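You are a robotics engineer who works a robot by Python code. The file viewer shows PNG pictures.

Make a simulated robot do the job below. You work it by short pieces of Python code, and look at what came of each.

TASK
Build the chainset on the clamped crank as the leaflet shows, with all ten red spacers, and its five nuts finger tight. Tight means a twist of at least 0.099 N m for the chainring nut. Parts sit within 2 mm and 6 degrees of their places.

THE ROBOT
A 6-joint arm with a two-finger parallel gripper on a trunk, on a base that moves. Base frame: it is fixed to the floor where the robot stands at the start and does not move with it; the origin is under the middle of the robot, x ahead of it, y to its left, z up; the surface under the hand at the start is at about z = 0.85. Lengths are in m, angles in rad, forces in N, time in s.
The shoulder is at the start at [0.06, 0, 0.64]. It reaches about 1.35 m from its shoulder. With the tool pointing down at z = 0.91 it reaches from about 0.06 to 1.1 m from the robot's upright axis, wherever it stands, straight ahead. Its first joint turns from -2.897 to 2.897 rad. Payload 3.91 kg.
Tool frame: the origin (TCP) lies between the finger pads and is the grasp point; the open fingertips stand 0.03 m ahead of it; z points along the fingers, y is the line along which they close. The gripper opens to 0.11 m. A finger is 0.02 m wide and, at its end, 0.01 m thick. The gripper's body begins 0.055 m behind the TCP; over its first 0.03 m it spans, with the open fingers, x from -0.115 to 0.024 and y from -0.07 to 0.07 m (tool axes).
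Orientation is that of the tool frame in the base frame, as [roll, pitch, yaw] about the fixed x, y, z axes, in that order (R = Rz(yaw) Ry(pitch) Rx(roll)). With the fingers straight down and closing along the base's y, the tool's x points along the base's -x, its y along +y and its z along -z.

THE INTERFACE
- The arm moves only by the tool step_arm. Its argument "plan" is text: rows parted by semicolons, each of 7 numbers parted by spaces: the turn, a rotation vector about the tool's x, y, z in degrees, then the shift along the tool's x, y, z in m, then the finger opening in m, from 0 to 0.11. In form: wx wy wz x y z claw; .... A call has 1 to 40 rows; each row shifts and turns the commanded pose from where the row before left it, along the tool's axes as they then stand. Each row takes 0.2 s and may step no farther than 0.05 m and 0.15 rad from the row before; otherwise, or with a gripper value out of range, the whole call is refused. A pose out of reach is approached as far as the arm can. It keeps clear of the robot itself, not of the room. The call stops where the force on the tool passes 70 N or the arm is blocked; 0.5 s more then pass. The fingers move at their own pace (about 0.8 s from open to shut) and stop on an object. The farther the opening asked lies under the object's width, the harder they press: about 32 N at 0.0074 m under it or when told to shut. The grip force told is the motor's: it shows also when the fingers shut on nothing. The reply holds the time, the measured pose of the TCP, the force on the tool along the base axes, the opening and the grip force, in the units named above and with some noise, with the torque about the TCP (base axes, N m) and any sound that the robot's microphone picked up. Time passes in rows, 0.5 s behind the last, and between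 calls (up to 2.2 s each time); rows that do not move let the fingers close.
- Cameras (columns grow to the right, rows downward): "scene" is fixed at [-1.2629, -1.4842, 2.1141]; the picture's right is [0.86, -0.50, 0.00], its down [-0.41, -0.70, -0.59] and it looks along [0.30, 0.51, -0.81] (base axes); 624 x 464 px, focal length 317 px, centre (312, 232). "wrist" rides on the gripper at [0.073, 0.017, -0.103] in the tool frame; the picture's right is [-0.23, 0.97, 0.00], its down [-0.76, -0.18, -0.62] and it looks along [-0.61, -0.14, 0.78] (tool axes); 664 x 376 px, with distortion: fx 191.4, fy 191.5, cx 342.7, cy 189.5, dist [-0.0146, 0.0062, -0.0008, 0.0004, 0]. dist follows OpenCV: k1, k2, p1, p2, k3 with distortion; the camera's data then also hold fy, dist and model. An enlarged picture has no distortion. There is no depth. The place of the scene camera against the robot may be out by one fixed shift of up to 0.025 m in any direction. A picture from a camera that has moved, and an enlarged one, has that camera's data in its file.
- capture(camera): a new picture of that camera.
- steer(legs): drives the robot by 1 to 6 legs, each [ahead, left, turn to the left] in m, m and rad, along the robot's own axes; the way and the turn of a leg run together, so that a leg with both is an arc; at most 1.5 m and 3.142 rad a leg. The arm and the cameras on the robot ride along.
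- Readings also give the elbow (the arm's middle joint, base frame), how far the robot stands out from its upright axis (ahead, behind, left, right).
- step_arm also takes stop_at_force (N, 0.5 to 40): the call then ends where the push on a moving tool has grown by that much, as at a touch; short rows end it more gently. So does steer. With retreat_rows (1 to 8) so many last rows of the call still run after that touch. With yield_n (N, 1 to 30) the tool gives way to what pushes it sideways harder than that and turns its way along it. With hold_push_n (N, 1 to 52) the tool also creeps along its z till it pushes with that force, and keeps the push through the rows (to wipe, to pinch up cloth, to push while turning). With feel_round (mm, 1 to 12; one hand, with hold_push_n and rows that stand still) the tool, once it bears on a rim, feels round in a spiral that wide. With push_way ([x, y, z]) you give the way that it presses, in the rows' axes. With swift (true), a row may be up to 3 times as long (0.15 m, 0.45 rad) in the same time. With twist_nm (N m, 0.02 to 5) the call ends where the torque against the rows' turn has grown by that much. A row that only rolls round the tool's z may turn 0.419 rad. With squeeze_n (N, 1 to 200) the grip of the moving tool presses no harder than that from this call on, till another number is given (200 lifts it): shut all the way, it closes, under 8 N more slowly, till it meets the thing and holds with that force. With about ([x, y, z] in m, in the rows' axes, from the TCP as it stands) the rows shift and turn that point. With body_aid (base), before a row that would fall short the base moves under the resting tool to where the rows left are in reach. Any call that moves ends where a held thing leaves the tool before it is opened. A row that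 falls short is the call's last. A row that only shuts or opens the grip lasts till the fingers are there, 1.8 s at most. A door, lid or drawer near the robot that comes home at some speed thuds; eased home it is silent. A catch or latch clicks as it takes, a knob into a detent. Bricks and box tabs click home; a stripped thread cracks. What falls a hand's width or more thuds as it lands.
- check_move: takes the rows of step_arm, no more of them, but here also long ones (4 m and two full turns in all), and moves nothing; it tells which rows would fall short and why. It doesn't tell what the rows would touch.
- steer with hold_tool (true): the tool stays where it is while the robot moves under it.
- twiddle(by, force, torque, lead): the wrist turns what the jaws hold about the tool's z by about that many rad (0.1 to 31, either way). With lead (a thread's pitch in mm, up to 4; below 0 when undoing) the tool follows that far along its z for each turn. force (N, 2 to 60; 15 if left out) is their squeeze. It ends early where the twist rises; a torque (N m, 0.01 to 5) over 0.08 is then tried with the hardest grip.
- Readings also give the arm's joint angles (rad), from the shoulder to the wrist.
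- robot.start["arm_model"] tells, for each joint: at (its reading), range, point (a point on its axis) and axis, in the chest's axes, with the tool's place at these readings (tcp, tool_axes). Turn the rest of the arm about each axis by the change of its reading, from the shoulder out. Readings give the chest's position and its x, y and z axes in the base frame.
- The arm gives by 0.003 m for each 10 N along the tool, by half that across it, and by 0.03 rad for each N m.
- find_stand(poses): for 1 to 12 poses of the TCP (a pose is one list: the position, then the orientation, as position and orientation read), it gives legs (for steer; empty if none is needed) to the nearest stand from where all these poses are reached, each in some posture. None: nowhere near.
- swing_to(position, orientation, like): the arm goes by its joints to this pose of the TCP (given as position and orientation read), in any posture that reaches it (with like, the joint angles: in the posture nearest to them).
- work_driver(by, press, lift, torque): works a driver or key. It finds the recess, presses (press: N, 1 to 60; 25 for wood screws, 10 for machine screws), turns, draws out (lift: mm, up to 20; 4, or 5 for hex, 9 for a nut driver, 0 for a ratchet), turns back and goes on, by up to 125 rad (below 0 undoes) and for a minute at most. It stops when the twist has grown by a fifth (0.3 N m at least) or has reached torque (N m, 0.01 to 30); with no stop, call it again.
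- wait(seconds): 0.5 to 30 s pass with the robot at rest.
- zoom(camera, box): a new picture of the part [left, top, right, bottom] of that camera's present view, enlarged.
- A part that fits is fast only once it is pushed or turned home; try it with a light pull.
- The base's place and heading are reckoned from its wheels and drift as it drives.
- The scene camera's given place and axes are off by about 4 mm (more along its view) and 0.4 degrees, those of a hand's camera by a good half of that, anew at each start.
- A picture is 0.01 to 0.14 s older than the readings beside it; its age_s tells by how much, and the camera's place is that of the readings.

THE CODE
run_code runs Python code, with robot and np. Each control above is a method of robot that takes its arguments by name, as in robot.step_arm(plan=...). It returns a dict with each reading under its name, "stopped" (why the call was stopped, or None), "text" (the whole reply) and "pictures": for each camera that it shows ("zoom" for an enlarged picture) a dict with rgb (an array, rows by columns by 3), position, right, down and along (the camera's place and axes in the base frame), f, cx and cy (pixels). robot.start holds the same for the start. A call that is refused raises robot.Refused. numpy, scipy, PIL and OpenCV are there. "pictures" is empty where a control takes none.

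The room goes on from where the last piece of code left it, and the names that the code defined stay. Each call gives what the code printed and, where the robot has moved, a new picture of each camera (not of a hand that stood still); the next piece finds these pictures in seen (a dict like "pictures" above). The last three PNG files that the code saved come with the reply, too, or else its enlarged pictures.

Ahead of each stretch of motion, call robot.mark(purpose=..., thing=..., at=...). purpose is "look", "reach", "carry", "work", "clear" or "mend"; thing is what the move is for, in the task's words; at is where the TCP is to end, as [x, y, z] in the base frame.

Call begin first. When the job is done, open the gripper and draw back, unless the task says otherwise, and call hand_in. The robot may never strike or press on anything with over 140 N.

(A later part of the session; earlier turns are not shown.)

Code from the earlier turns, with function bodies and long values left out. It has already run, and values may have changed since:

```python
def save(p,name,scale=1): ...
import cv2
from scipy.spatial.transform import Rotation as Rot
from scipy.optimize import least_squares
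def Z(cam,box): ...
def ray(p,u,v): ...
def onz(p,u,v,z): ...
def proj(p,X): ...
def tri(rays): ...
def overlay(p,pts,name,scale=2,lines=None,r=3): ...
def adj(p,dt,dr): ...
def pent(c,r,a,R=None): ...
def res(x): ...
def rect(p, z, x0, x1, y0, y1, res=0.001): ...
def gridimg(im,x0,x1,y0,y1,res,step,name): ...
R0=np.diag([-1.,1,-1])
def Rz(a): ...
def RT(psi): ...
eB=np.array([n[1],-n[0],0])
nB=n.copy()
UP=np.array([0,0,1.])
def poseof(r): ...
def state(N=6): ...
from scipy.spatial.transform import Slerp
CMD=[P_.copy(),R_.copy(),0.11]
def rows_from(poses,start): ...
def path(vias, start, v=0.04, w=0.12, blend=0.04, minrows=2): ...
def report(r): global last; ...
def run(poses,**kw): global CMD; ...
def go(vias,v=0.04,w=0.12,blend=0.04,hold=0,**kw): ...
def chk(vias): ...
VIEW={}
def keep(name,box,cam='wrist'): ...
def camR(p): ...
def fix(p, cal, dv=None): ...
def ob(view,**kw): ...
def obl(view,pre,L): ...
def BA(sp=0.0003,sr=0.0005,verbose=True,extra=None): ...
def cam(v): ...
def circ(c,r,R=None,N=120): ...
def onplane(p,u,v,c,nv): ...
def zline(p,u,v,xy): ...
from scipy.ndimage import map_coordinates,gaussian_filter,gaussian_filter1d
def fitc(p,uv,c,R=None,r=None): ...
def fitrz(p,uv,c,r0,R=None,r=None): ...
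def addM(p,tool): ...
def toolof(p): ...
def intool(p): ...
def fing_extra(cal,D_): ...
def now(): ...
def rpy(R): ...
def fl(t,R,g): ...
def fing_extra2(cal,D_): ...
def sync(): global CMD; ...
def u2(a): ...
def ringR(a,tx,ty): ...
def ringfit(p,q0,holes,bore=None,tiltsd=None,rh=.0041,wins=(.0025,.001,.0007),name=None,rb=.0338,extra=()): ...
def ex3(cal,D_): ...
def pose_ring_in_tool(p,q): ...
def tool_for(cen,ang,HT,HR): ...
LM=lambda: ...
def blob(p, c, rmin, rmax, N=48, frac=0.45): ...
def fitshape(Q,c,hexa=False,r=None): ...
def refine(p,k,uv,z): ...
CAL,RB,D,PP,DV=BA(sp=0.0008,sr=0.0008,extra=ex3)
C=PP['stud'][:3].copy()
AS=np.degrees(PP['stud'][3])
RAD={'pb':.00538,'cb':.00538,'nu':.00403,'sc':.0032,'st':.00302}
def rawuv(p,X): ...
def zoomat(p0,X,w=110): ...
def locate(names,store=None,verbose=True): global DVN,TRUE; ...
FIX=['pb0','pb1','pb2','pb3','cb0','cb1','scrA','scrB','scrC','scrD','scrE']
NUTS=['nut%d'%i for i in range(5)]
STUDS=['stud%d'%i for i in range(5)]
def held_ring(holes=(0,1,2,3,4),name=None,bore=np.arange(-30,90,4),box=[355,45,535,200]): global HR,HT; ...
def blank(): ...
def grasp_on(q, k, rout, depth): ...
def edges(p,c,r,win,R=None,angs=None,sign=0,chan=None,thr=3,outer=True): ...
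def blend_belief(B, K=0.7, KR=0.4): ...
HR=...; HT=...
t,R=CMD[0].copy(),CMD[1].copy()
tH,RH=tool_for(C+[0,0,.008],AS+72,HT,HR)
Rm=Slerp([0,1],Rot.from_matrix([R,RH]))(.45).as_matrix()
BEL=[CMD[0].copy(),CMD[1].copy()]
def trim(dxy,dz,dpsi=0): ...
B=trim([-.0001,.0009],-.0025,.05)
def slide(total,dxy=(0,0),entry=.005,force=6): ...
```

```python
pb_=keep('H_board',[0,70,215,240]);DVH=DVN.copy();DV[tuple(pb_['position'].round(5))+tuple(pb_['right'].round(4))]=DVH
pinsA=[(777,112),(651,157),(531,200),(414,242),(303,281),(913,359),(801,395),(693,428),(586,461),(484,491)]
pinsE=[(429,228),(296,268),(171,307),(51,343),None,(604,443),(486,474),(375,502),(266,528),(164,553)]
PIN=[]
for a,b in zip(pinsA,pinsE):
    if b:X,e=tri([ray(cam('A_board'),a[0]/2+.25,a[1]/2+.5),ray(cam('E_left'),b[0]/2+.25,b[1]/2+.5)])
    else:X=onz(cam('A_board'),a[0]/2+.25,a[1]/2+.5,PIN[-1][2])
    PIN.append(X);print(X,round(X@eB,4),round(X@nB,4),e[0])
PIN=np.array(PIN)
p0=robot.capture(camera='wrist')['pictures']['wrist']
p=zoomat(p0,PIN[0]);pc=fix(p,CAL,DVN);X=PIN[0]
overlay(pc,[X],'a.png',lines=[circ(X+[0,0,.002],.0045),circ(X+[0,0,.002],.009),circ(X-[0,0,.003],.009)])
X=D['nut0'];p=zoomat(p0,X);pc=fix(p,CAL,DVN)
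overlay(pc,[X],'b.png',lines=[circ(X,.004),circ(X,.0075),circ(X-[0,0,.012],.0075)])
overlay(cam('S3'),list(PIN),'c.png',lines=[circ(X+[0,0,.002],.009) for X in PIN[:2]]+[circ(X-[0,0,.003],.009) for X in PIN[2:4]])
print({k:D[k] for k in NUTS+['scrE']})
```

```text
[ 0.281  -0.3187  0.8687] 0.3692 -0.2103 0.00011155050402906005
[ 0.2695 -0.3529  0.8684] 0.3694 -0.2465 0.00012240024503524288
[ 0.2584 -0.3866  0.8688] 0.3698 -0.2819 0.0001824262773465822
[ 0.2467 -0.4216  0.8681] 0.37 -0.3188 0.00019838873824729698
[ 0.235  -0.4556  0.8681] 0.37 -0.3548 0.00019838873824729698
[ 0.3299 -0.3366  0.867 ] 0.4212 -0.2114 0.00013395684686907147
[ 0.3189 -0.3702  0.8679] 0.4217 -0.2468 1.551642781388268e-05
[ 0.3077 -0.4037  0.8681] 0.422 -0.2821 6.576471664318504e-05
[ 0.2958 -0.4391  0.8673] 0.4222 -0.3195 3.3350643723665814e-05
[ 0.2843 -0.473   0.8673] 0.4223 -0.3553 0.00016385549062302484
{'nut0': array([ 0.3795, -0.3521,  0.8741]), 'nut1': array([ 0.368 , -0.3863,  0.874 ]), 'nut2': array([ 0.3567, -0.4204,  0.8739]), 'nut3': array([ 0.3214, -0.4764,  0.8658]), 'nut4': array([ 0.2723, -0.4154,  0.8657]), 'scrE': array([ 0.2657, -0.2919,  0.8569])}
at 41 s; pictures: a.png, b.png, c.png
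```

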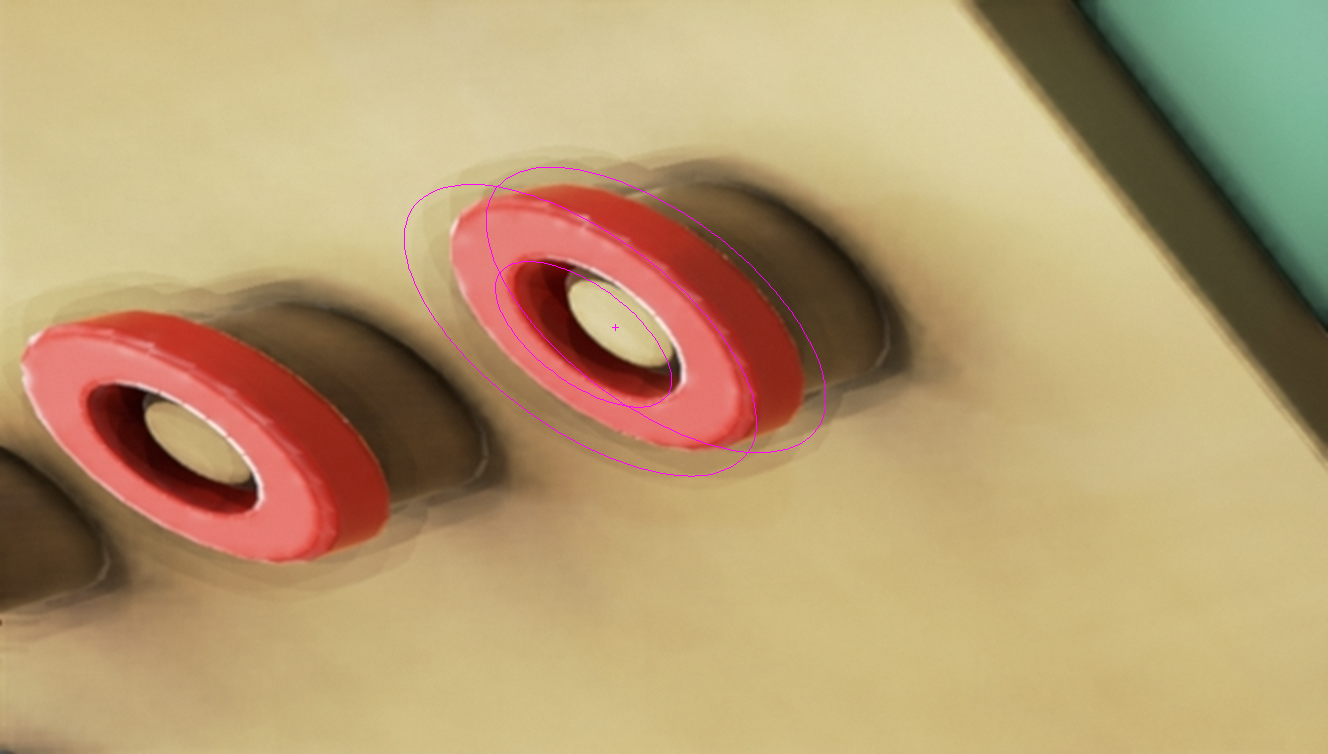

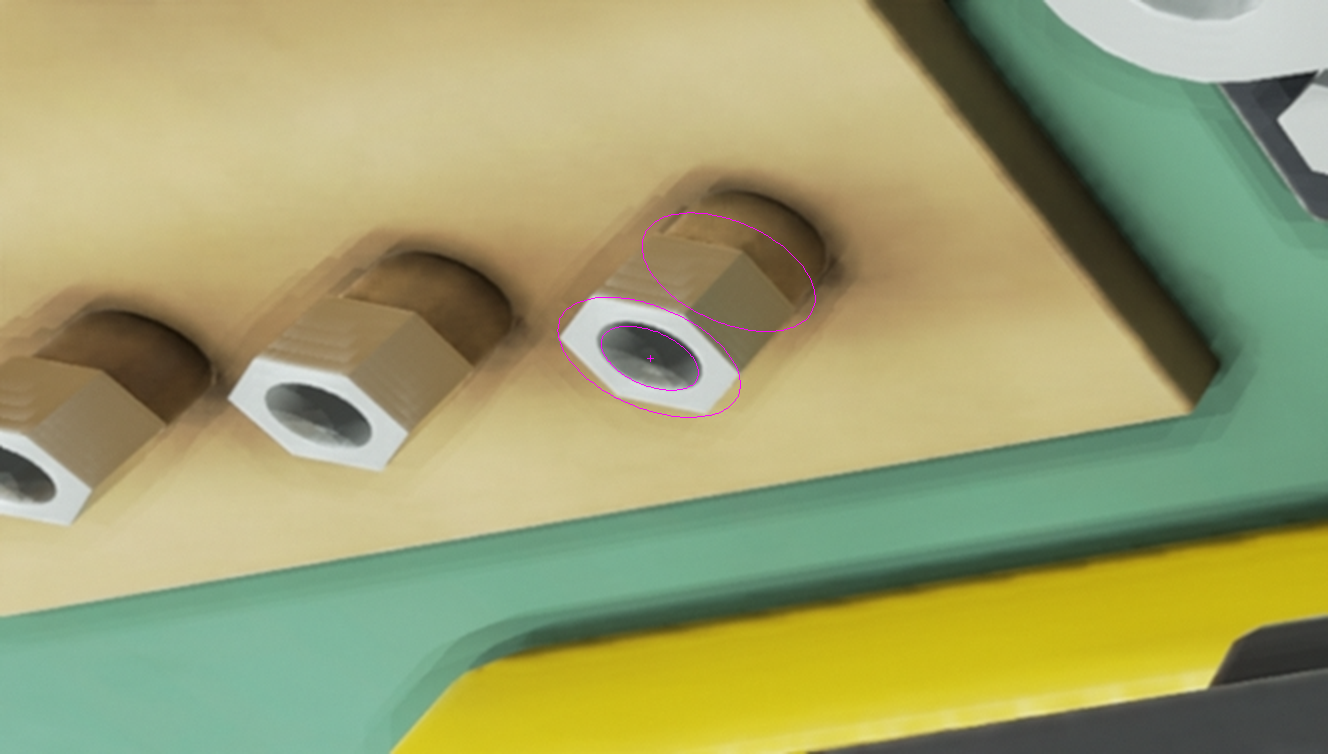

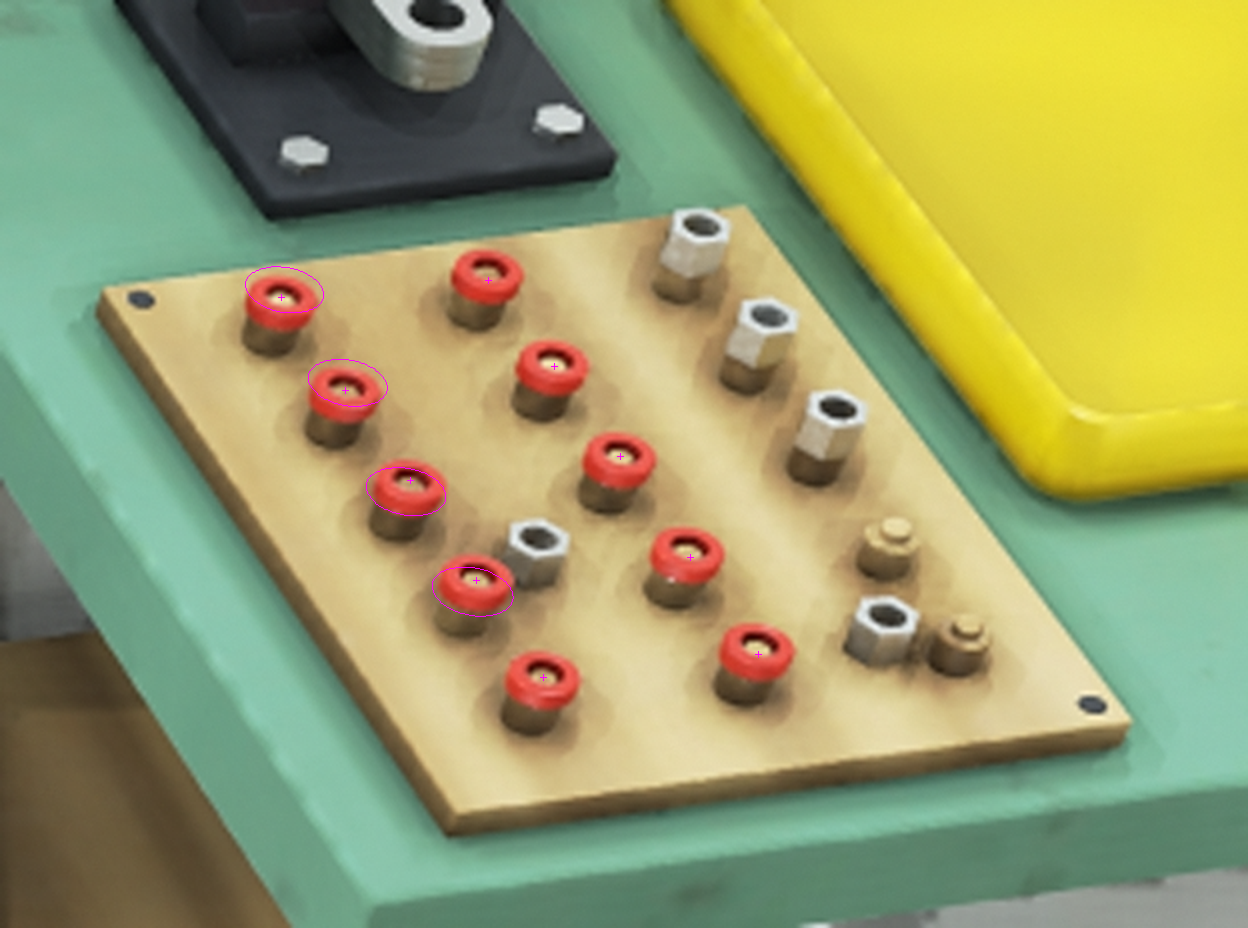

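```python
def redmask_pts(p,c,rad=.0125):
    img=gaussian_filter(np.asarray(p['rgb']).astype(float),(.6,.6,0));ch=(img[...,0]-img[...,1])/(img[...,0]+img[...,1]+10)
    rg=img[...,0]-img[...,1]
    up=3;m=cv2.resize(np.minimum(ch/.235,rg/52).astype('float32'),None,fx=up,fy=up,interpolation=cv2.INTER_LINEAR)>1
    roi=np.zeros(m.shape,'uint8');H=cv2.convexHull((proj(p,np.vstack([circ(c+[0,0,.002],rad,N=24),circ(c-[0,0,.006],rad,N=24)]))*up).astype('int32'));cv2.fillConvexPoly(roi,H,1)
    cs,_=cv2.findContours((m&(roi>0)).astype('uint8'),cv2.RETR_EXTERNAL,cv2.CHAIN_APPROX_NONE)
    cs=[k for k in cs if len(k)>40]
    if not cs:return None
    k=max(cs,key=cv2.contourArea)[:,0,:];return ((k+.5)/up)[::max(1,len(k)//120)]
def sil(p,pts,c,r,h,R=None):
    ax=UP if R is None else R[:,2]
    Q=proj(p,np.vstack([circ(c,r,R,N=49),circ(c-ax*h,r,R,N=49)]))
    a=np.linspace(0,2*np.pi,120,endpoint=False);Nn=np.stack([np.cos(a),np.sin(a)],1)
    return (pts@Nn.T-(Q@Nn.T).max(0)).max(1)
cams=[cam('A_board'),cam('E_left'),cam('B_board'),cam('H_board')]
DAT=[]
for i,X in enumerate(PIN):
    c=np.r_[X[:2],.8695]
    for p in cams:
        uv=proj(p,circ(c,.011));
        if uv.min()<2 or uv[:,0].max()>662 or uv[:,1].max()>374:continue
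        if p is not cams[0] and i in(8,9) and p is not cams[3]:continue
        pts=redmask_pts(p,c)
        if pts is not None:DAT.append((i,p,pts))
def f(x):return np.concatenate([sil(p,pts,np.r_[x[3+2*i:5+2*i],x[0]],x[1],x[2]) for i,p,pts in DAT])
s=least_squares(f,np.r_[.8695,.008,.004,PIN[:,:2].ravel()],loss='cauchy',f_scale=.5,x_scale=1e-3)
print(len(DAT),s.x[:3],np.median(np.abs(s.fun)))
SP=np.c_[s.x[3:].reshape(-1,2),np.full(10,s.x[0])];RSP,HSP=s.x[1:3];print(np.c_[SP,SP@eB,SP@nB])
overlay(cams[3],[],'a.png',lines=[circ(X,RSP) for X in SP]+[circ(X-[0,0,HSP],RSP) for X in SP])
```

```text
28 [0.8688 0.0077 0.0039] 0.28777945156355145
[[ 0.2808 -0.319   0.8688  0.3691 -0.2107]
 [ 0.2694 -0.3531  0.8688  0.3694 -0.2467]
 [ 0.2581 -0.3872  0.8688  0.3697 -0.2826]
 [ 0.2466 -0.4213  0.8688  0.3699 -0.3186]
 [ 0.2352 -0.4552  0.8688  0.3701 -0.3543]
 [ 0.3301 -0.3356  0.8688  0.421  -0.2104]
 [ 0.3187 -0.3696  0.8688  0.4214 -0.2463]
 [ 0.3073 -0.4037  0.8688  0.4217 -0.2822]
 [ 0.2959 -0.4379  0.8688  0.422  -0.3183]
 [ 0.2845 -0.4718  0.8688  0.4222 -0.354 ]]
at 41 s; pictures: a.png
```

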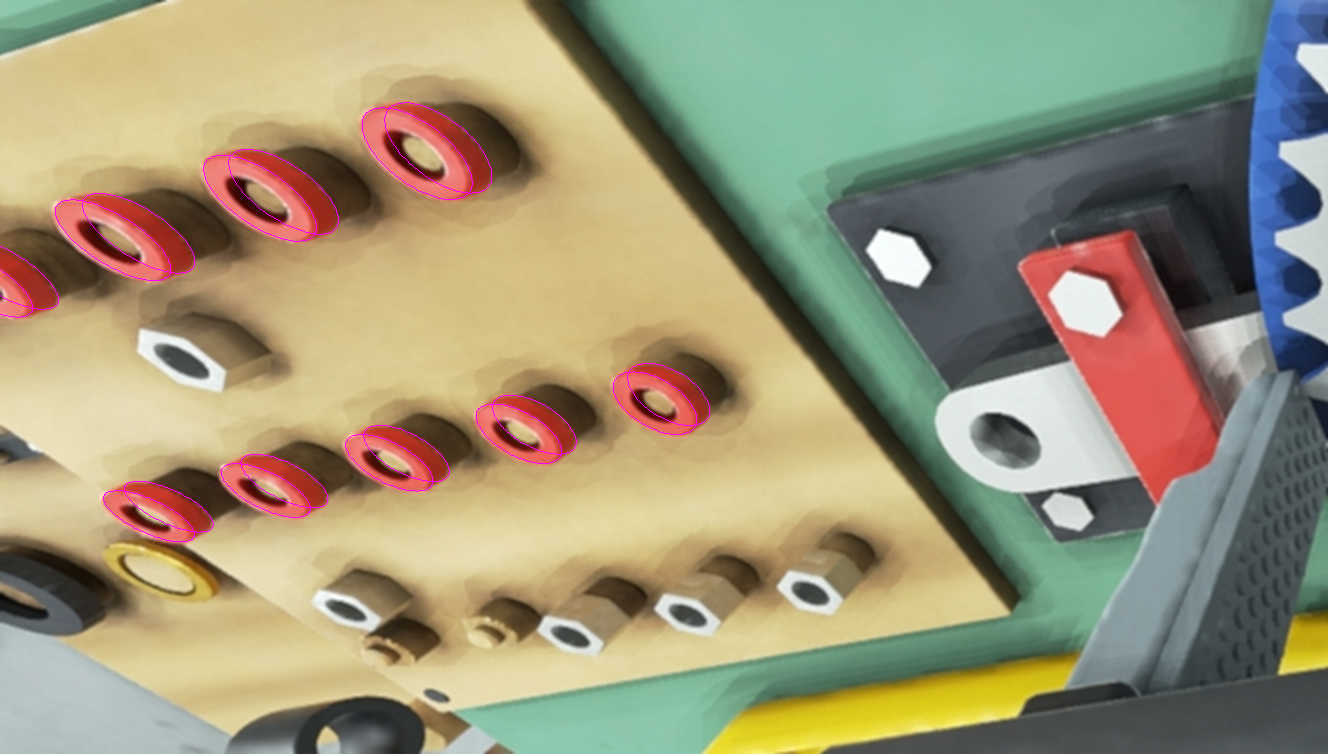

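```python
RW=RT(-18.5);ZT=0.972;ZG=0.8947
CMD[0][2]-=.0012   # the aim lies a little under the touch
t,R=CMD[0].copy(),CMD[1].copy()
robot.mark(purpose='clear',thing='silver chainring',at=[t[0],t[1],ZT])
r=run([(t,R,.0675),(t,R,.0675)])
g=np.r_[SP[0,:2],ZG]
robot.mark(purpose='reach',thing='red spacer',at=g.tolist())
r=go([(np.r_[t[:2],ZT+.005],R,.0675),(np.r_[g[:2],.955],RW,.024),(g+[0,0,.012],RW,.024)],v=.04,blend=[.025,.03],hold=2)
BEL=[CMD[0].copy(),CMD[1].copy()]
p0=locate(FIX+NUTS+STUDS,store='I');print('true-bel',(TRUE[0]-BEL[0])*1000)
p=zoomat(p0,SP[0]+[0,0,.004]);VIEW['I_f']=p;overlay(fix(p,CAL,DVN),[],'a.png',lines=[circ(SP[0],RSP),circ(SP[0]-[0,0,HSP],RSP)]+fl(*TRUE,.024))
```

```text
t 42.4 p [ 0.4061 -0.1702  0.9257] rpy [ -0.21   0.06 -18.08] F [-0.3, 0.0, -0.2] T [0.02, 0.03, 0.03] gap 0.0674 grip 0.1 stop None
   > mean force: [-0.64, -1.12, 0.35]
   > joints allow a turn about the tool's z of: [3.142, -2.793]
   meas-cmd mm [0.63 1.22 0.92] deg [-0.17 -0.04 -0.09]
t 44.9 p [ 0.2814 -0.3186  0.906 ] rpy [ -0.15   0.11 -18.48] F [0.3, -0.2, 0.0] T [0.01, -0.01, 0.01] gap 0.0235 grip 0.1 stop None
   > mean force: [-0.08, 0.24, -0.1]
   > joints allow a turn about the tool's z of: [3.665, -2.269]
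   meas-cmd mm [ 0.57  0.45 -0.7 ] deg [-0.1   0.16  0.02]
   loc ['pb2', 'cb0', 'scrE'] rms px 0.27 dv [ 1.89 -0.96  0.32 -0.05 -0.21 -0.15] true [ 0.2809 -0.3202  0.9072] [ -0.21   0.15 -18.54]
true-bel [ 0.0625 -1.1092  0.4993]
at 45 s; pictures: scene, wrist, a.png
```

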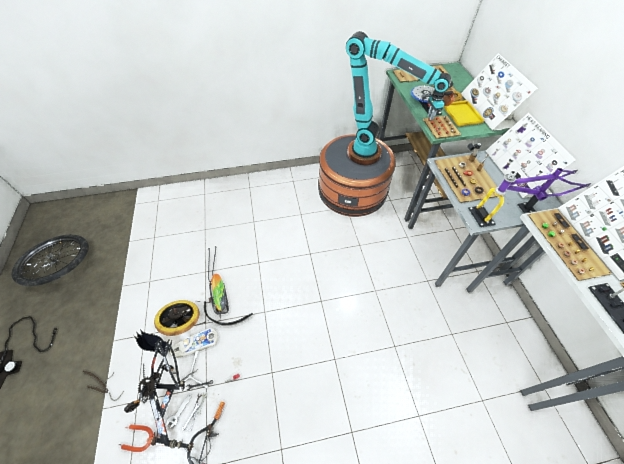

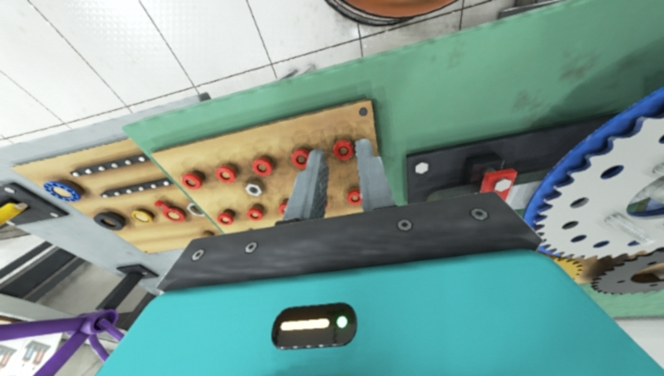

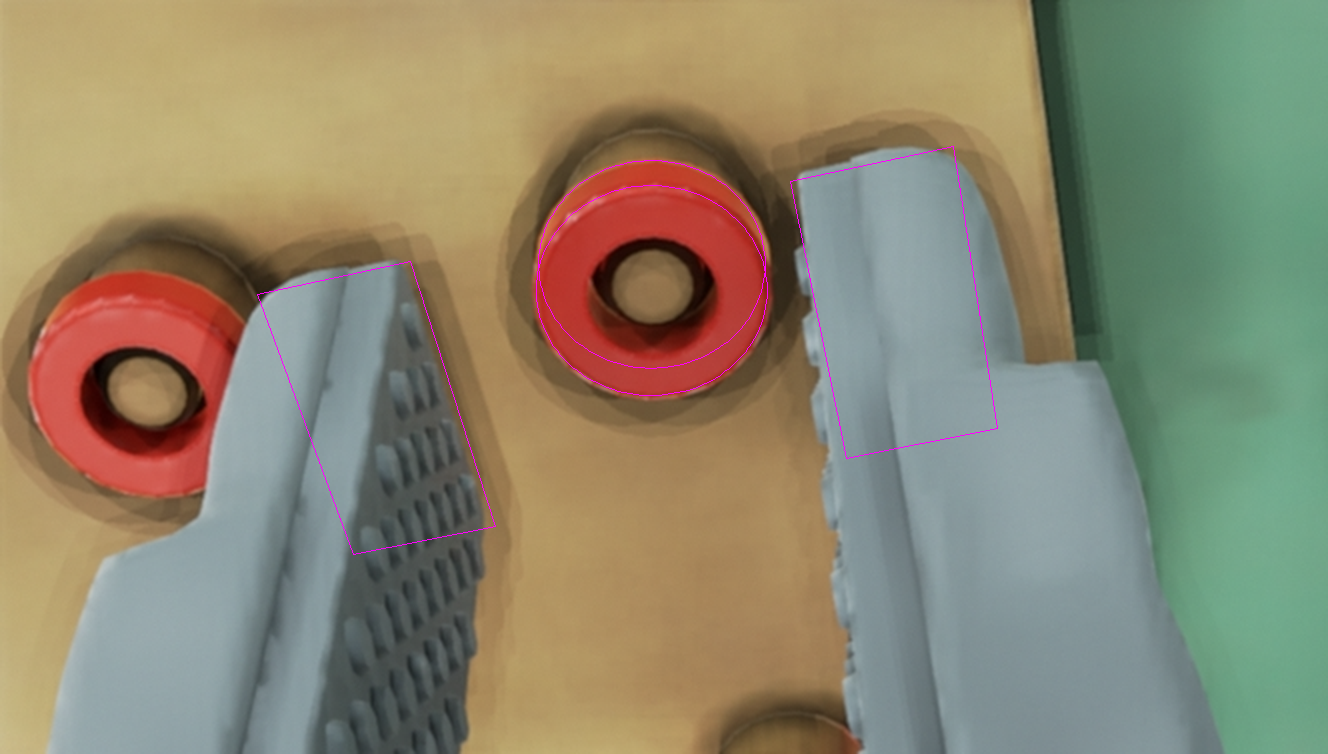

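```python
for i in range(10):D['sp%d'%i]=SP[i].copy()
RAD['sp']=RSP
_refine0=refine
def spfit(p,c,R=None,it=2):
    for _ in range(it):
        pts=redmask_pts(p,c)
        if pts is None:return None
        ex=np.eye(3) if R is None else R
        s=least_squares(lambda x:sil(p,pts,c+ex[:,:2]@x,RSP,HSP,R),[0,0],loss='cauchy',f_scale=.7,x_scale=1e-3);c=c+ex[:,:2]@s.x
    return c,np.mean(np.abs(s.fun)<1.5)
def refine(p,k,uv,z):
    if k[:2]!='sp':return _refine0(p,k,uv,z)
    o=spfit(p,onz(p,*uv,z))
    if o is None or o[1]<.8:return None
    return proj(p,o[0]),RSP,0,o[0]
ONB=list(range(10))
def board_marks(skip=None):return ['pb2','pb3','cb0','scrD','scrE']+NUTS+['sp%d'%i for i in ONB if i!=skip]
def held_spacer(p0,ztop=None,name='a.png'):
    global HT
    t,R=TRUE;c=t+R@HT
    if ztop is not None:c[2]=ztop
    p=zoomat(p0,c,w=90);pc=fix(p,CAL,DVN);Ru=R@R0
    c,fr=spfit(pc,c,Ru);HT=R.T@(c-t)
    if name:overlay(pc,[],name,scale=1,lines=[circ(c,RSP,Ru),circ(c-Ru[:,2]*HSP,RSP,Ru),circ(c,.0043,Ru)])
    print('   in hand',(HT*1000).round(2),'fit',round(fr,2));return c
p0=locate(board_marks());blend_belief(BEL,.6)
g=np.r_[SP[0,:2],ZG]
r=run(path([(g,RW,.021)],CMD,v=.006)+[(g,RW,.021),(g,RW,0),(g,RW,0)])
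BEL=[CMD[0].copy(),CMD[1].copy()];ONB.remove(0)
p0=locate(board_marks());print('true-bel',(TRUE[0]-BEL[0])*1000);HT=np.array([0,0,.026]);c=held_spacer(p0,SP[0,2])
```

```text
loc ['pb2', 'cb0', 'scrE', 'sp3', 'sp4', 'sp8', 'sp9'] rms px 0.43 dv [ 1.81 -0.93  0.33 -0.3  -0.57 -0.28] true [ 0.2808 -0.3202  0.9072] [ -0.22   0.12 -18.54]
t 46.8 p [ 0.2804 -0.3185  0.8939] rpy [  0.26   0.06 -18.54] F [0.1, -0.7, 0.5] T [-0.02, 0.02, 0.02] gap 0.0147 grip 32.2 stop None
   > mean force: [0.04, -0.31, -0.02]
   > joints allow a turn about the tool's z of: [3.665, -2.269]
   meas-cmd mm [-0.43  0.55 -0.8 ] deg [ 0.27 -0.03 -0.04]
   loc ['pb2', 'cb0', 'scrE', 'sp3', 'sp4'] rms px 0.37 dv [ 0.32 -0.33 -0.08  0.4  -0.25 -0.28] true [ 0.2811 -0.3193  0.8932] [  0.19  -0.05 -18.58]
true-bel [ 0.2302 -0.2589 -1.4653]
   in hand [ 0.3  -0.25 24.44] fit 0.5
at 47 s; pictures: scene, wrist, a.png
```

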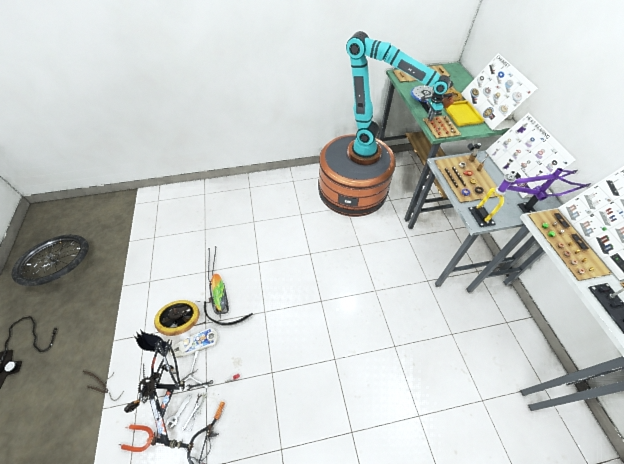

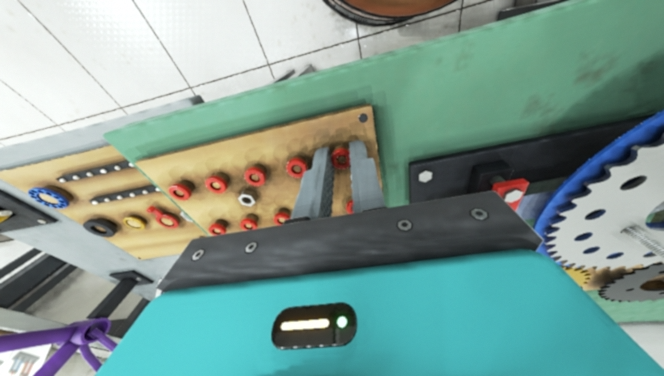

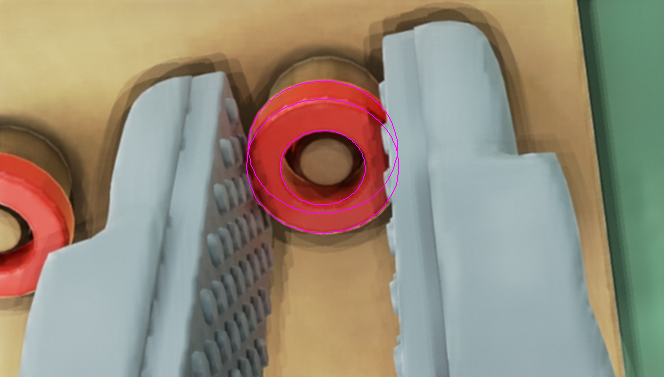

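```python
ERR=[]
def crank_marks():return STUDS+['pb2','pb3','cb0','cb1','scrA','scrB','scrE']
def carry_small(k,thing,hgt,above=.004,bias=(0,0,0),zseat=None):
    global BEL
    t,R=CMD[0].copy(),CMD[1].copy();S=D['stud%d'%k]
    tH=S+[0,0,hgt+above]-RW@HT+np.array(bias)
    robot.mark(purpose='carry',thing=thing,at=[tH[0],tH[1],zseat])
    r=go([(np.r_[t[:2],.965],R,0),(np.r_[tH[:2],tH[2]+.022],RW,0),(tH,RW,0)],v=.035,blend=[.04,.016],hold=2)
    BEL=[CMD[0].copy(),CMD[1].copy()];return r
def stud_off(k,measure=True):
    p0=locate(crank_marks());ERR.append((k,TRUE[0]-BEL[0]));print('   true-bel',((TRUE[0]-BEL[0])*1000).round(2))
    c=held_spacer(p0) if measure else TRUE[0]+TRUE[1]@HT
    o=c-D['stud%d'%k];print('   OFF mm',(o*1000).round(2));return o
blend_belief(BEL,.3)
r=carry_small(2,'red spacer',.004,zseat=.929);o=stud_off(2)
```

```text
t 49.5 p [ 0.3894 -0.1343  0.9553] rpy [ -0.09  -0.34 -18.48] F [-0.8, 0.3, 0.8] T [-0.02, 0.02, -0.01] gap 0.0147 grip 32.2 stop None
   > mean force: [0.26, 0.11, -0.62]
   > joints allow a turn about the tool's z of: [2.967, -2.793]
   meas-cmd mm [-0.12  1.52 -0.94] deg [-0.2  -0.3   0.02]
   loc ['stud0', 'stud1', 'stud3', 'pb2', 'pb3', 'cb0', 'cb1', 'scrA', 'scrE'] rms px 0.25 dv [-1.16  0.73 -0.58  0.58 -0.67 -0.33] true [ 0.3883 -0.1347  0.955 ] [ -0.09  -0.36 -18.54]
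   true-bel [-1.26  1.08 -1.24]
   in hand [ 0.23  0.09 24.44] fit 0.5
   OFF mm [-0.95  1.29  6.76]
at 50 s; pictures: scene, wrist, a.png
```

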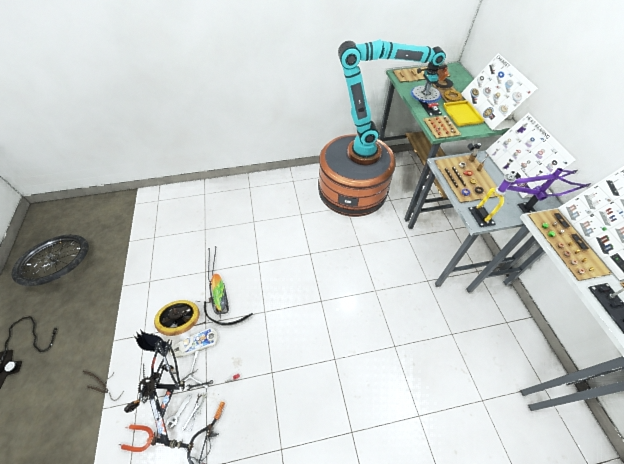

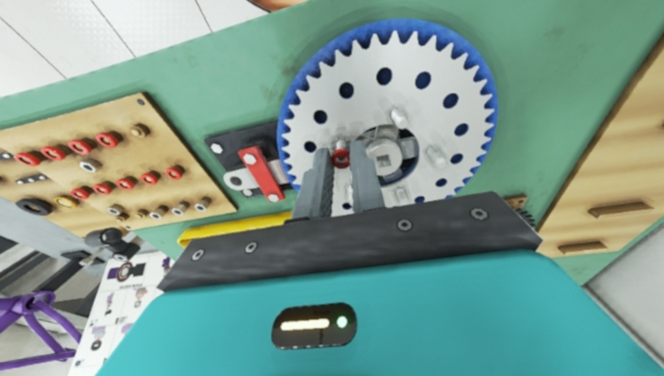

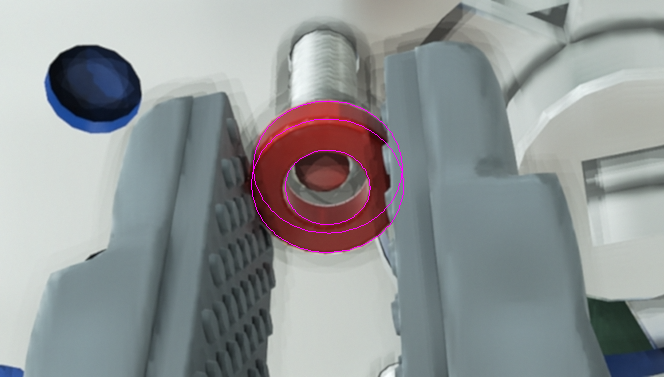

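```python
HT[1]=0.0
o=TRUE[0]+TRUE[1]@HT-D['stud2'];print(o*1000)
B=trim(-.65*o[:2],-.0012);BEL=list(B);o=stud_off(2,False)
```

```text
[-0.9799  1.2083  6.7625]
t 50.4 p [ 0.3903 -0.1346  0.9544] rpy [ -0.09  -0.34 -18.48] F [0.3, 0.5, -0.3] T [0.0, 0.02, 0.01] gap 0.0147 grip 31.7 stop None
   > mean force: [0.19, 0.04, 0.04]
   > joints allow a turn about the tool's z of: [2.967, -2.793]
   meas-cmd mm [1.4  0.93 0.6 ] deg [0.   0.01 0.06]
   loc ['stud0', 'stud1', 'pb2', 'pb3', 'cb0', 'cb1', 'scrA', 'scrE'] rms px 0.26 dv [-0.81  0.43 -0.43 -0.84 -0.55  1.82] true [ 0.3889 -0.1357  0.954 ] [ -0.08  -0.33 -18.52]
   true-bel [-0.01 -0.16  0.21]
   OFF mm [-0.37  0.27  5.77]
at 50 s; pictures: scene, wrist, 374_zoom.png, 375_zoom.png, 376_zoom.png
```

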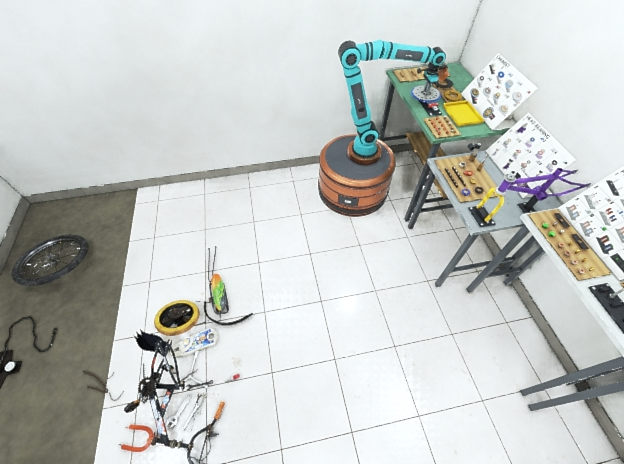

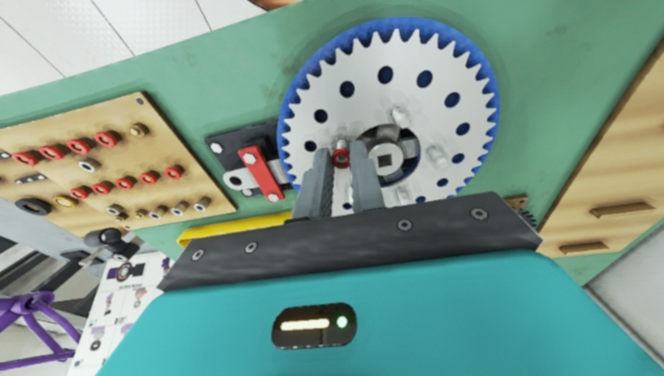

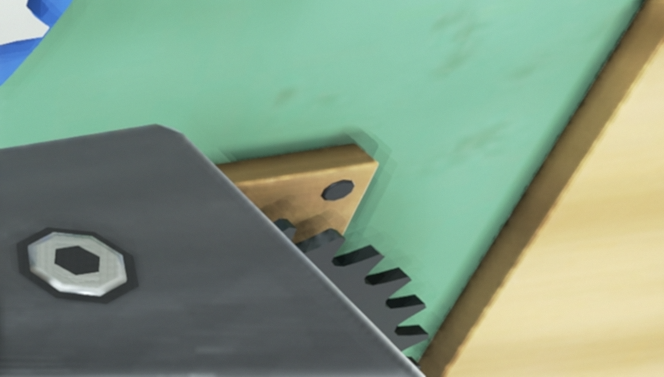

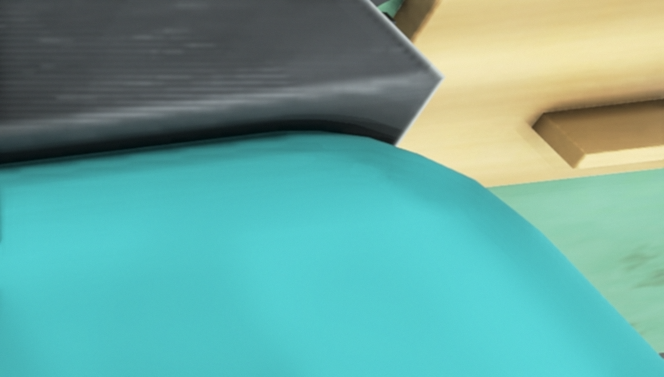

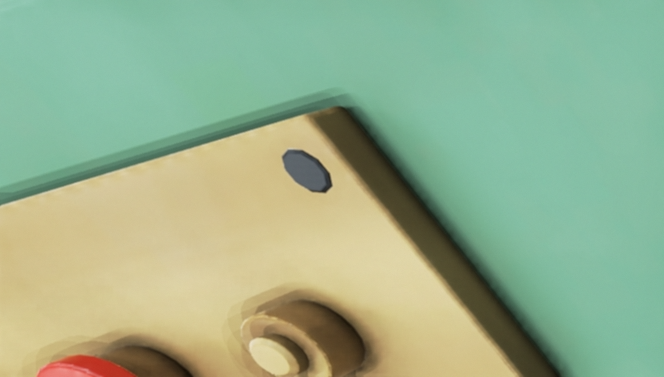

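```python
def ring_height(z0,name='a.png',angs=np.arange(0,360,4)):
    p0=robot.capture(camera='wrist')['pictures']['wrist'];c=np.r_[C[:2],z0]
    p=fix(zoomat(p0,c,w=150),CAL,DVN)
    for win in(.002,.001,.0006):
        uv=edges(p,c,.03385,win,angs=angs,thr=1.5)
        f=lambda x:np.array([np.linalg.norm(onz(p,u,v,x[2])-x) for u,v in uv])-.03385
        s=least_squares(f,c,loss='cauchy',f_scale=win/6,x_scale=1e-3);c=s.x
    print('   ring top rel tips mm',((c-C)*1000).round(2),'med',round(np.median(np.abs(s.fun))*1000,2),len(uv))
    overlay(p,[],name,scale=1,lines=[circ(c,.03385)]);return c
c=ring_height(C[2]-.0255)
```

```text
ring top rel tips mm [  0.05  -0.24 -25.56] med 0.05 70
at 50 s; pictures: a.png
```

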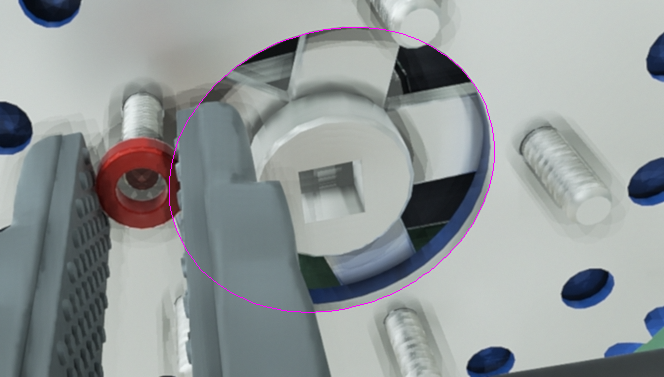

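```python
ZR=C[2]-.0258
def tips_total(zr):return TRUE[0][2]-.03-zr
tot=tips_total(ZR)-.0005;print(tot)
r=slide(tot,-.4*o[:2],entry=.004,force=8);BEL=[CMD[0].copy(),CMD[1].copy()]
p0=locate(crank_marks());print('true-bel',((TRUE[0]-BEL[0])*1000).round(2),'tips over ring',tips_total(ZR)*1000);c=held_spacer(p0);print((c-D['stud2'])*1000)
```

```text
0.025486010286681682
t 53.6 p [ 0.3912 -0.135   0.93  ] rpy [ -0.21  -0.34 -18.48] F [0.1, -0.5, 0.6] T [-0.05, 0.02, 0.02] gap 0.0147 grip 32.2 stop None
   > mean force: [-0.48, -0.95, 0.26]
   > joints allow a turn about the tool's z of: [2.967, -2.793]
   meas-cmd mm [2.17 0.8  1.47] deg [-0.12  0.02  0.03]
   loc ['stud0', 'stud1', 'stud2', 'pb2', 'pb3', 'cb0', 'cb1', 'scrA', 'scrE'] rms px 0.25 dv [-0.17 -1.18  0.17 -1.2  -0.36  0.13] true [ 0.3897 -0.1353  0.929 ] [ -0.15  -0.33 -18.53]
true-bel [0.65 0.46 0.52] tips over ring 1.0164371863453647
   in hand [ 0.13  0.15 24.44] fit 0.33
[  0.5642   0.7152 -19.1982]
at 54 s; pictures: scene, wrist, a.png
```

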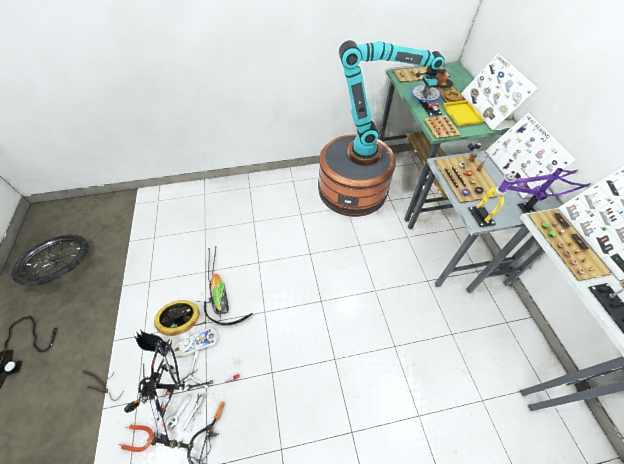

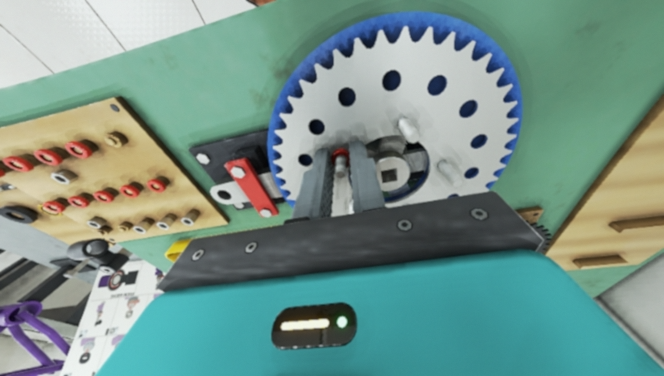

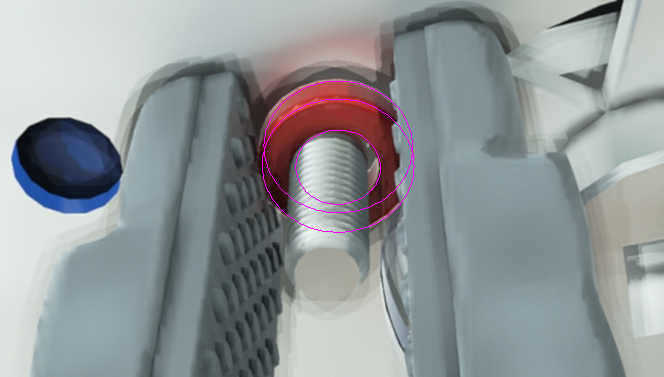

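```python
_locate0=locate
def locate(names,**kw):
    keepc=[CMD[0].copy(),CMD[1].copy()];p0=_locate0(names,**kw);CMD[0],CMD[1]=keepc
    print('   true-aim mm',((TRUE[0]-CMD[0])*1000).round(2));return p0
CMD[0]=BEL[0].copy();CMD[1]=Rot.from_euler('xyz',[0,-.2,-18.55],degrees=True).as_matrix()@R0
PE=[np.array([.0014,-.0011,0])];HE=[np.array([0,.0002,-.0002])]
def release(gap,thing):
    t,R=CMD[0].copy(),CMD[1].copy();robot.mark(purpose='clear',thing=thing,at=[t[0],t[1],ZT]);return run([(t,R,gap)])
def fetch_spacer(i,g0=.020):
    global HT
    t,R=CMD[0].copy(),CMD[1].copy();want=np.r_[SP[i,:2],.8950];g=want-np.mean(PE[-3:],0)
    robot.mark(purpose='reach',thing='red spacer',at=want.tolist())
    r=go([(np.r_[t[:2],ZT+.005],R,g0),(np.r_[g[:2],.955],RW,.024),(g+[0,0,.008],RW,.024),(g,RW,.023)],v=.035,blend=[.022,.03,.003],hold=2)
    assert not r['stopped']
    locate(board_marks());PE.append(TRUE[0]-CMD[0]);e=TRUE[0]-want;print('   grasp error mm',(e*1000).round(2))
    assert np.abs(e).max()<.004
    fixv=np.where(np.abs(e)>[.0016,.0016,.0011],-e*.8,0)
    pre=[(g+fixv,RW,.021)]*3 if fixv.any() else []
    r=run(pre+[(g+fixv,RW,0)]);ONB.remove(i)
    assert .0135<r['finger_gap']<.0162
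    p0=locate(board_marks());HT=TRUE[1].T@(SP[i]-TRUE[0]);held_spacer(p0,SP[i,2],name='b.png');HT[1]=0
def bring_spacer(k):
    r=carry_small(k,'red spacer',.004,bias=-np.mean(HE[-3:],0),zseat=ZR+.031);assert not r['stopped']
    p0=locate(crank_marks());HE.append(TRUE[0]-CMD[0]);held_spacer(p0);HT[1]=0
    o=TRUE[0]+TRUE[1]@HT-D['stud%d'%k];print('   OFF mm',(o*1000).round(2));return o
r=release(.020,'red spacer');fetch_spacer(1);o=bring_spacer(3)
save(Z('scene',[410,78,446,106]),'c.png',1)
```

```text
t 54.2 p [ 0.3913 -0.1345  0.93  ] rpy [ -0.21  -0.29 -18.48] F [-0.2, 0.6, 0.3] T [0.0, 0.0, 0.01] gap 0.0198 grip 0.0 stop None
   > mean force: [0.15, -0.45, 0.1]
   > joints allow a turn about the tool's z of: [2.967, -2.793]
   meas-cmd mm [2.27 1.3  1.47] deg [-0.22 -0.02  0.07]
t 57.4 p [ 0.2699 -0.3516  0.8963] rpy [ -0.15  -0.17 -18.37] F [-0.3, -0.1, 0.7] T [0.01, -0.03, 0.01] gap 0.0235 grip 0.0 stop None
   > mean force: [-0.04, -0.02, -0.08]
   > joints allow a turn about the tool's z of: [3.665, -2.269]
   meas-cmd mm [1.88 0.45 1.3 ] deg [-0.2  -0.12  0.13]
   loc ['pb2', 'cb0', 'scrE', 'sp4', 'sp6', 'sp9'] rms px 0.49 dv [-0.09 -0.31  0.08 -0.55 -0.37 -0.08] true [ 0.2693 -0.3518  0.8958] [ -0.2   -0.04 -18.42]
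   true-aim mm [1.29 0.28 0.79]
   grasp error mm [-0.11  1.38  0.79]
t 57.9 p [ 0.2711 -0.3515  0.8953] rpy [ -0.15  -0.06 -18.37] F [-1.1, -0.3, -0.5] T [0.01, -0.01, 0.01] gap 0.0147 grip 31.3 stop None
   > mean force: [-0.21, -0.8, 0.01]
   > joints allow a turn about the tool's z of: [3.665, -2.269]
   meas-cmd mm [3.08 0.55 0.3 ] deg [-0.16 -0.01  0.13]
   loc ['pb2', 'cb0', 'scrE', 'sp3', 'sp4', 'sp5', 'sp9'] rms px 0.57 dv [ 0.19  0.21 -0.93 -0.25  0.05 -0.85] true [ 0.2699 -0.3524  0.8957] [ -0.2   -0.02 -18.41]
   true-aim mm [ 1.84 -0.36  0.66]
   in hand [-0.53 -0.14 26.86] fit 0.47
t 61.0 p [ 0.4401 -0.1494  0.9593] rpy [ -0.15  -0.06 -18.37] F [-0.7, -0.3, 0.2] T [0.01, -0.02, 0.04] gap 0.0147 grip 32.2 stop None
   > mean force: [0.64, -0.2, -0.72]
   > joints allow a turn about the tool's z of: [2.967, -2.793]
   meas-cmd mm [3.51 2.63 0.44] deg [-0.16 -0.01  0.13]
   loc ['stud0', 'stud1', 'stud2', 'stud4', 'pb2', 'pb3', 'cb0', 'cb1', 'scrA', 'scrE'] rms px 0.21 dv [ 0.78 -0.05  0.05 -0.35 -1.26 -0.4 ] true [ 0.4385 -0.1506  0.9592] [ -0.18  -0.11 -18.42]
   true-aim mm [1.93 1.42 0.39]
   in hand [-0.84  0.12 26.86] fit 0.47
   OFF mm [2.24 1.02 8.59]
at 61 s; pictures: scene, wrist, b.png, a.png, c.png
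```

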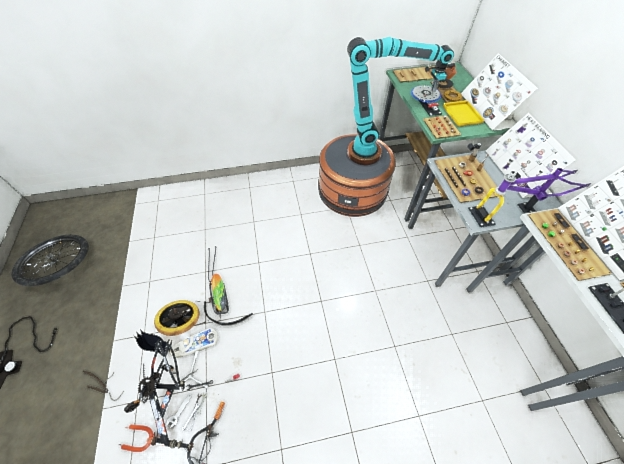

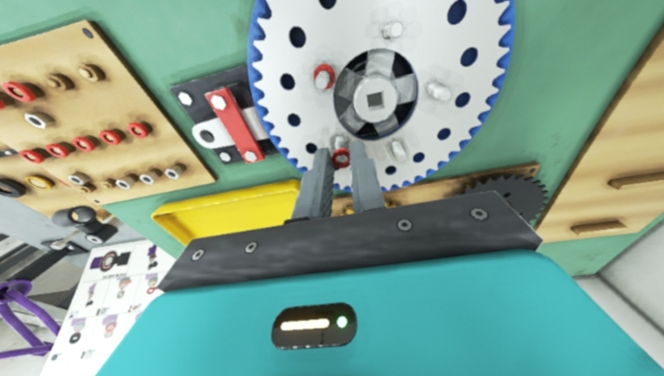

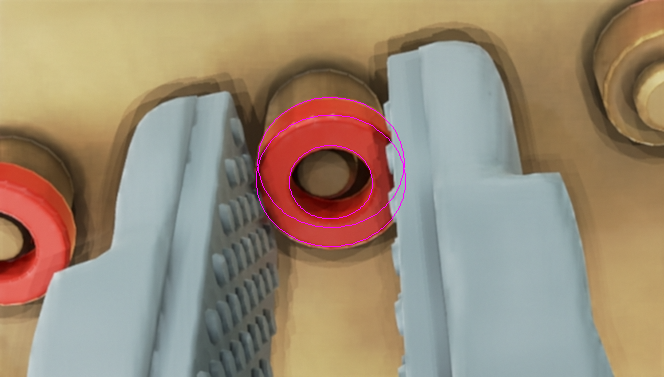

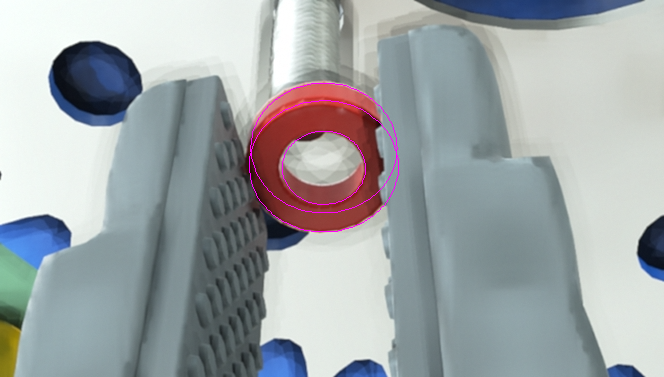

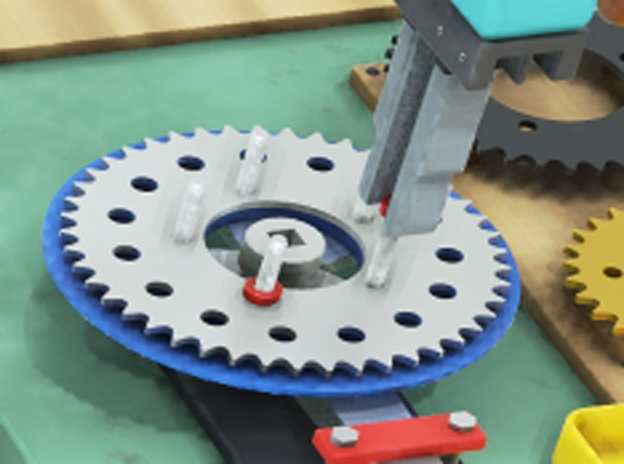

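```python
def seat_spacer(k,o,zr):
    for it in range(3):
        if np.linalg.norm(o[:2])<.0008:break
        dz=-np.clip((o[2]-.004-.002)*.8,0,.003)
        trim(-(.7 if it==0 else .8)*o[:2],dz);locate(crank_marks())
        o=TRUE[0]+TRUE[1]@HT-D['stud%d'%k];print('   OFF mm',(o*1000).round(2))
    assert np.linalg.norm(o[:2])<.0011
    tot=min(tips_total(zr)-.0002,D['stud%d'%k][2]+o[2]-.004-zr)
    r=slide(tot,-.5*o[:2],entry=o[2]-.002,force=8)
    p0=locate(crank_marks());h=(TRUE[0]+TRUE[1]@HT)[2]-.004-zr;print('   spacer over ring mm',round(h*1000,2))
    if r['stopped']:CMD[0]=TRUE[0]-np.array([.0011,.0003,.0004]);CMD[1]=RW.copy()
    save(zoomat(p0,TRUE[0]+TRUE[1]@HT,w=110),'a.png')
    assert h<.0035;return r
r=seat_spacer(3,o,ZR)
```

```text
t 61.9 p [ 0.4381 -0.1511  0.9571] rpy [ -0.15  -0.06 -18.37] F [0.3, 0.4, -0.3] T [0.02, 0.0, 0.01] gap 0.0147 grip 31.7 stop None
   > mean force: [0.39, 0.04, 0.15]
   > joints allow a turn about the tool's z of: [2.967, -2.793]
   meas-cmd mm [3.08 1.65 0.32] deg [-0.16 -0.01  0.13]
   loc ['stud0', 'stud1', 'stud2', 'stud4', 'pb2', 'pb3', 'cb0', 'cb1', 'scrA', 'scrE'] rms px 0.2 dv [-0.54  1.65 -0.59  0.43 -0.53 -0.43] true [ 0.4364 -0.1521  0.9575] [ -0.2   -0.16 -18.42]
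   true-aim mm [1.35 0.69 0.69]
   OFF mm [ 0.12 -0.44  6.81]
t 65.3 p [ 0.4379 -0.1515  0.9287] rpy [ -0.15  -0.06 -18.37] F [1.2, 1.4, -1.3] T [0.04, -0.03, 0.0] gap 0.0147 grip 32.3 stop None
   > mean force: [0.69, 0.77, -0.12]
   > joints allow a turn about the tool's z of: [2.967, -2.793]
   meas-cmd mm [2.94 1.03 0.5 ] deg [-0.16 -0.01  0.13]
   loc ['stud0', 'stud1', 'stud2', 'stud3', 'stud4', 'pb2', 'pb3', 'cb0', 'cb1', 'scrA', 'scrE'] rms px 0.79 dv [-1.06 -0.39 -0.85 -0.2  -1.48  0.49] true [ 0.4359 -0.152   0.9299] [ -0.16  -0.16 -18.42]
   true-aim mm [0.92 0.49 1.71]
   spacer over ring mm 1.02
at 65 s; pictures: scene, wrist, a.png
```

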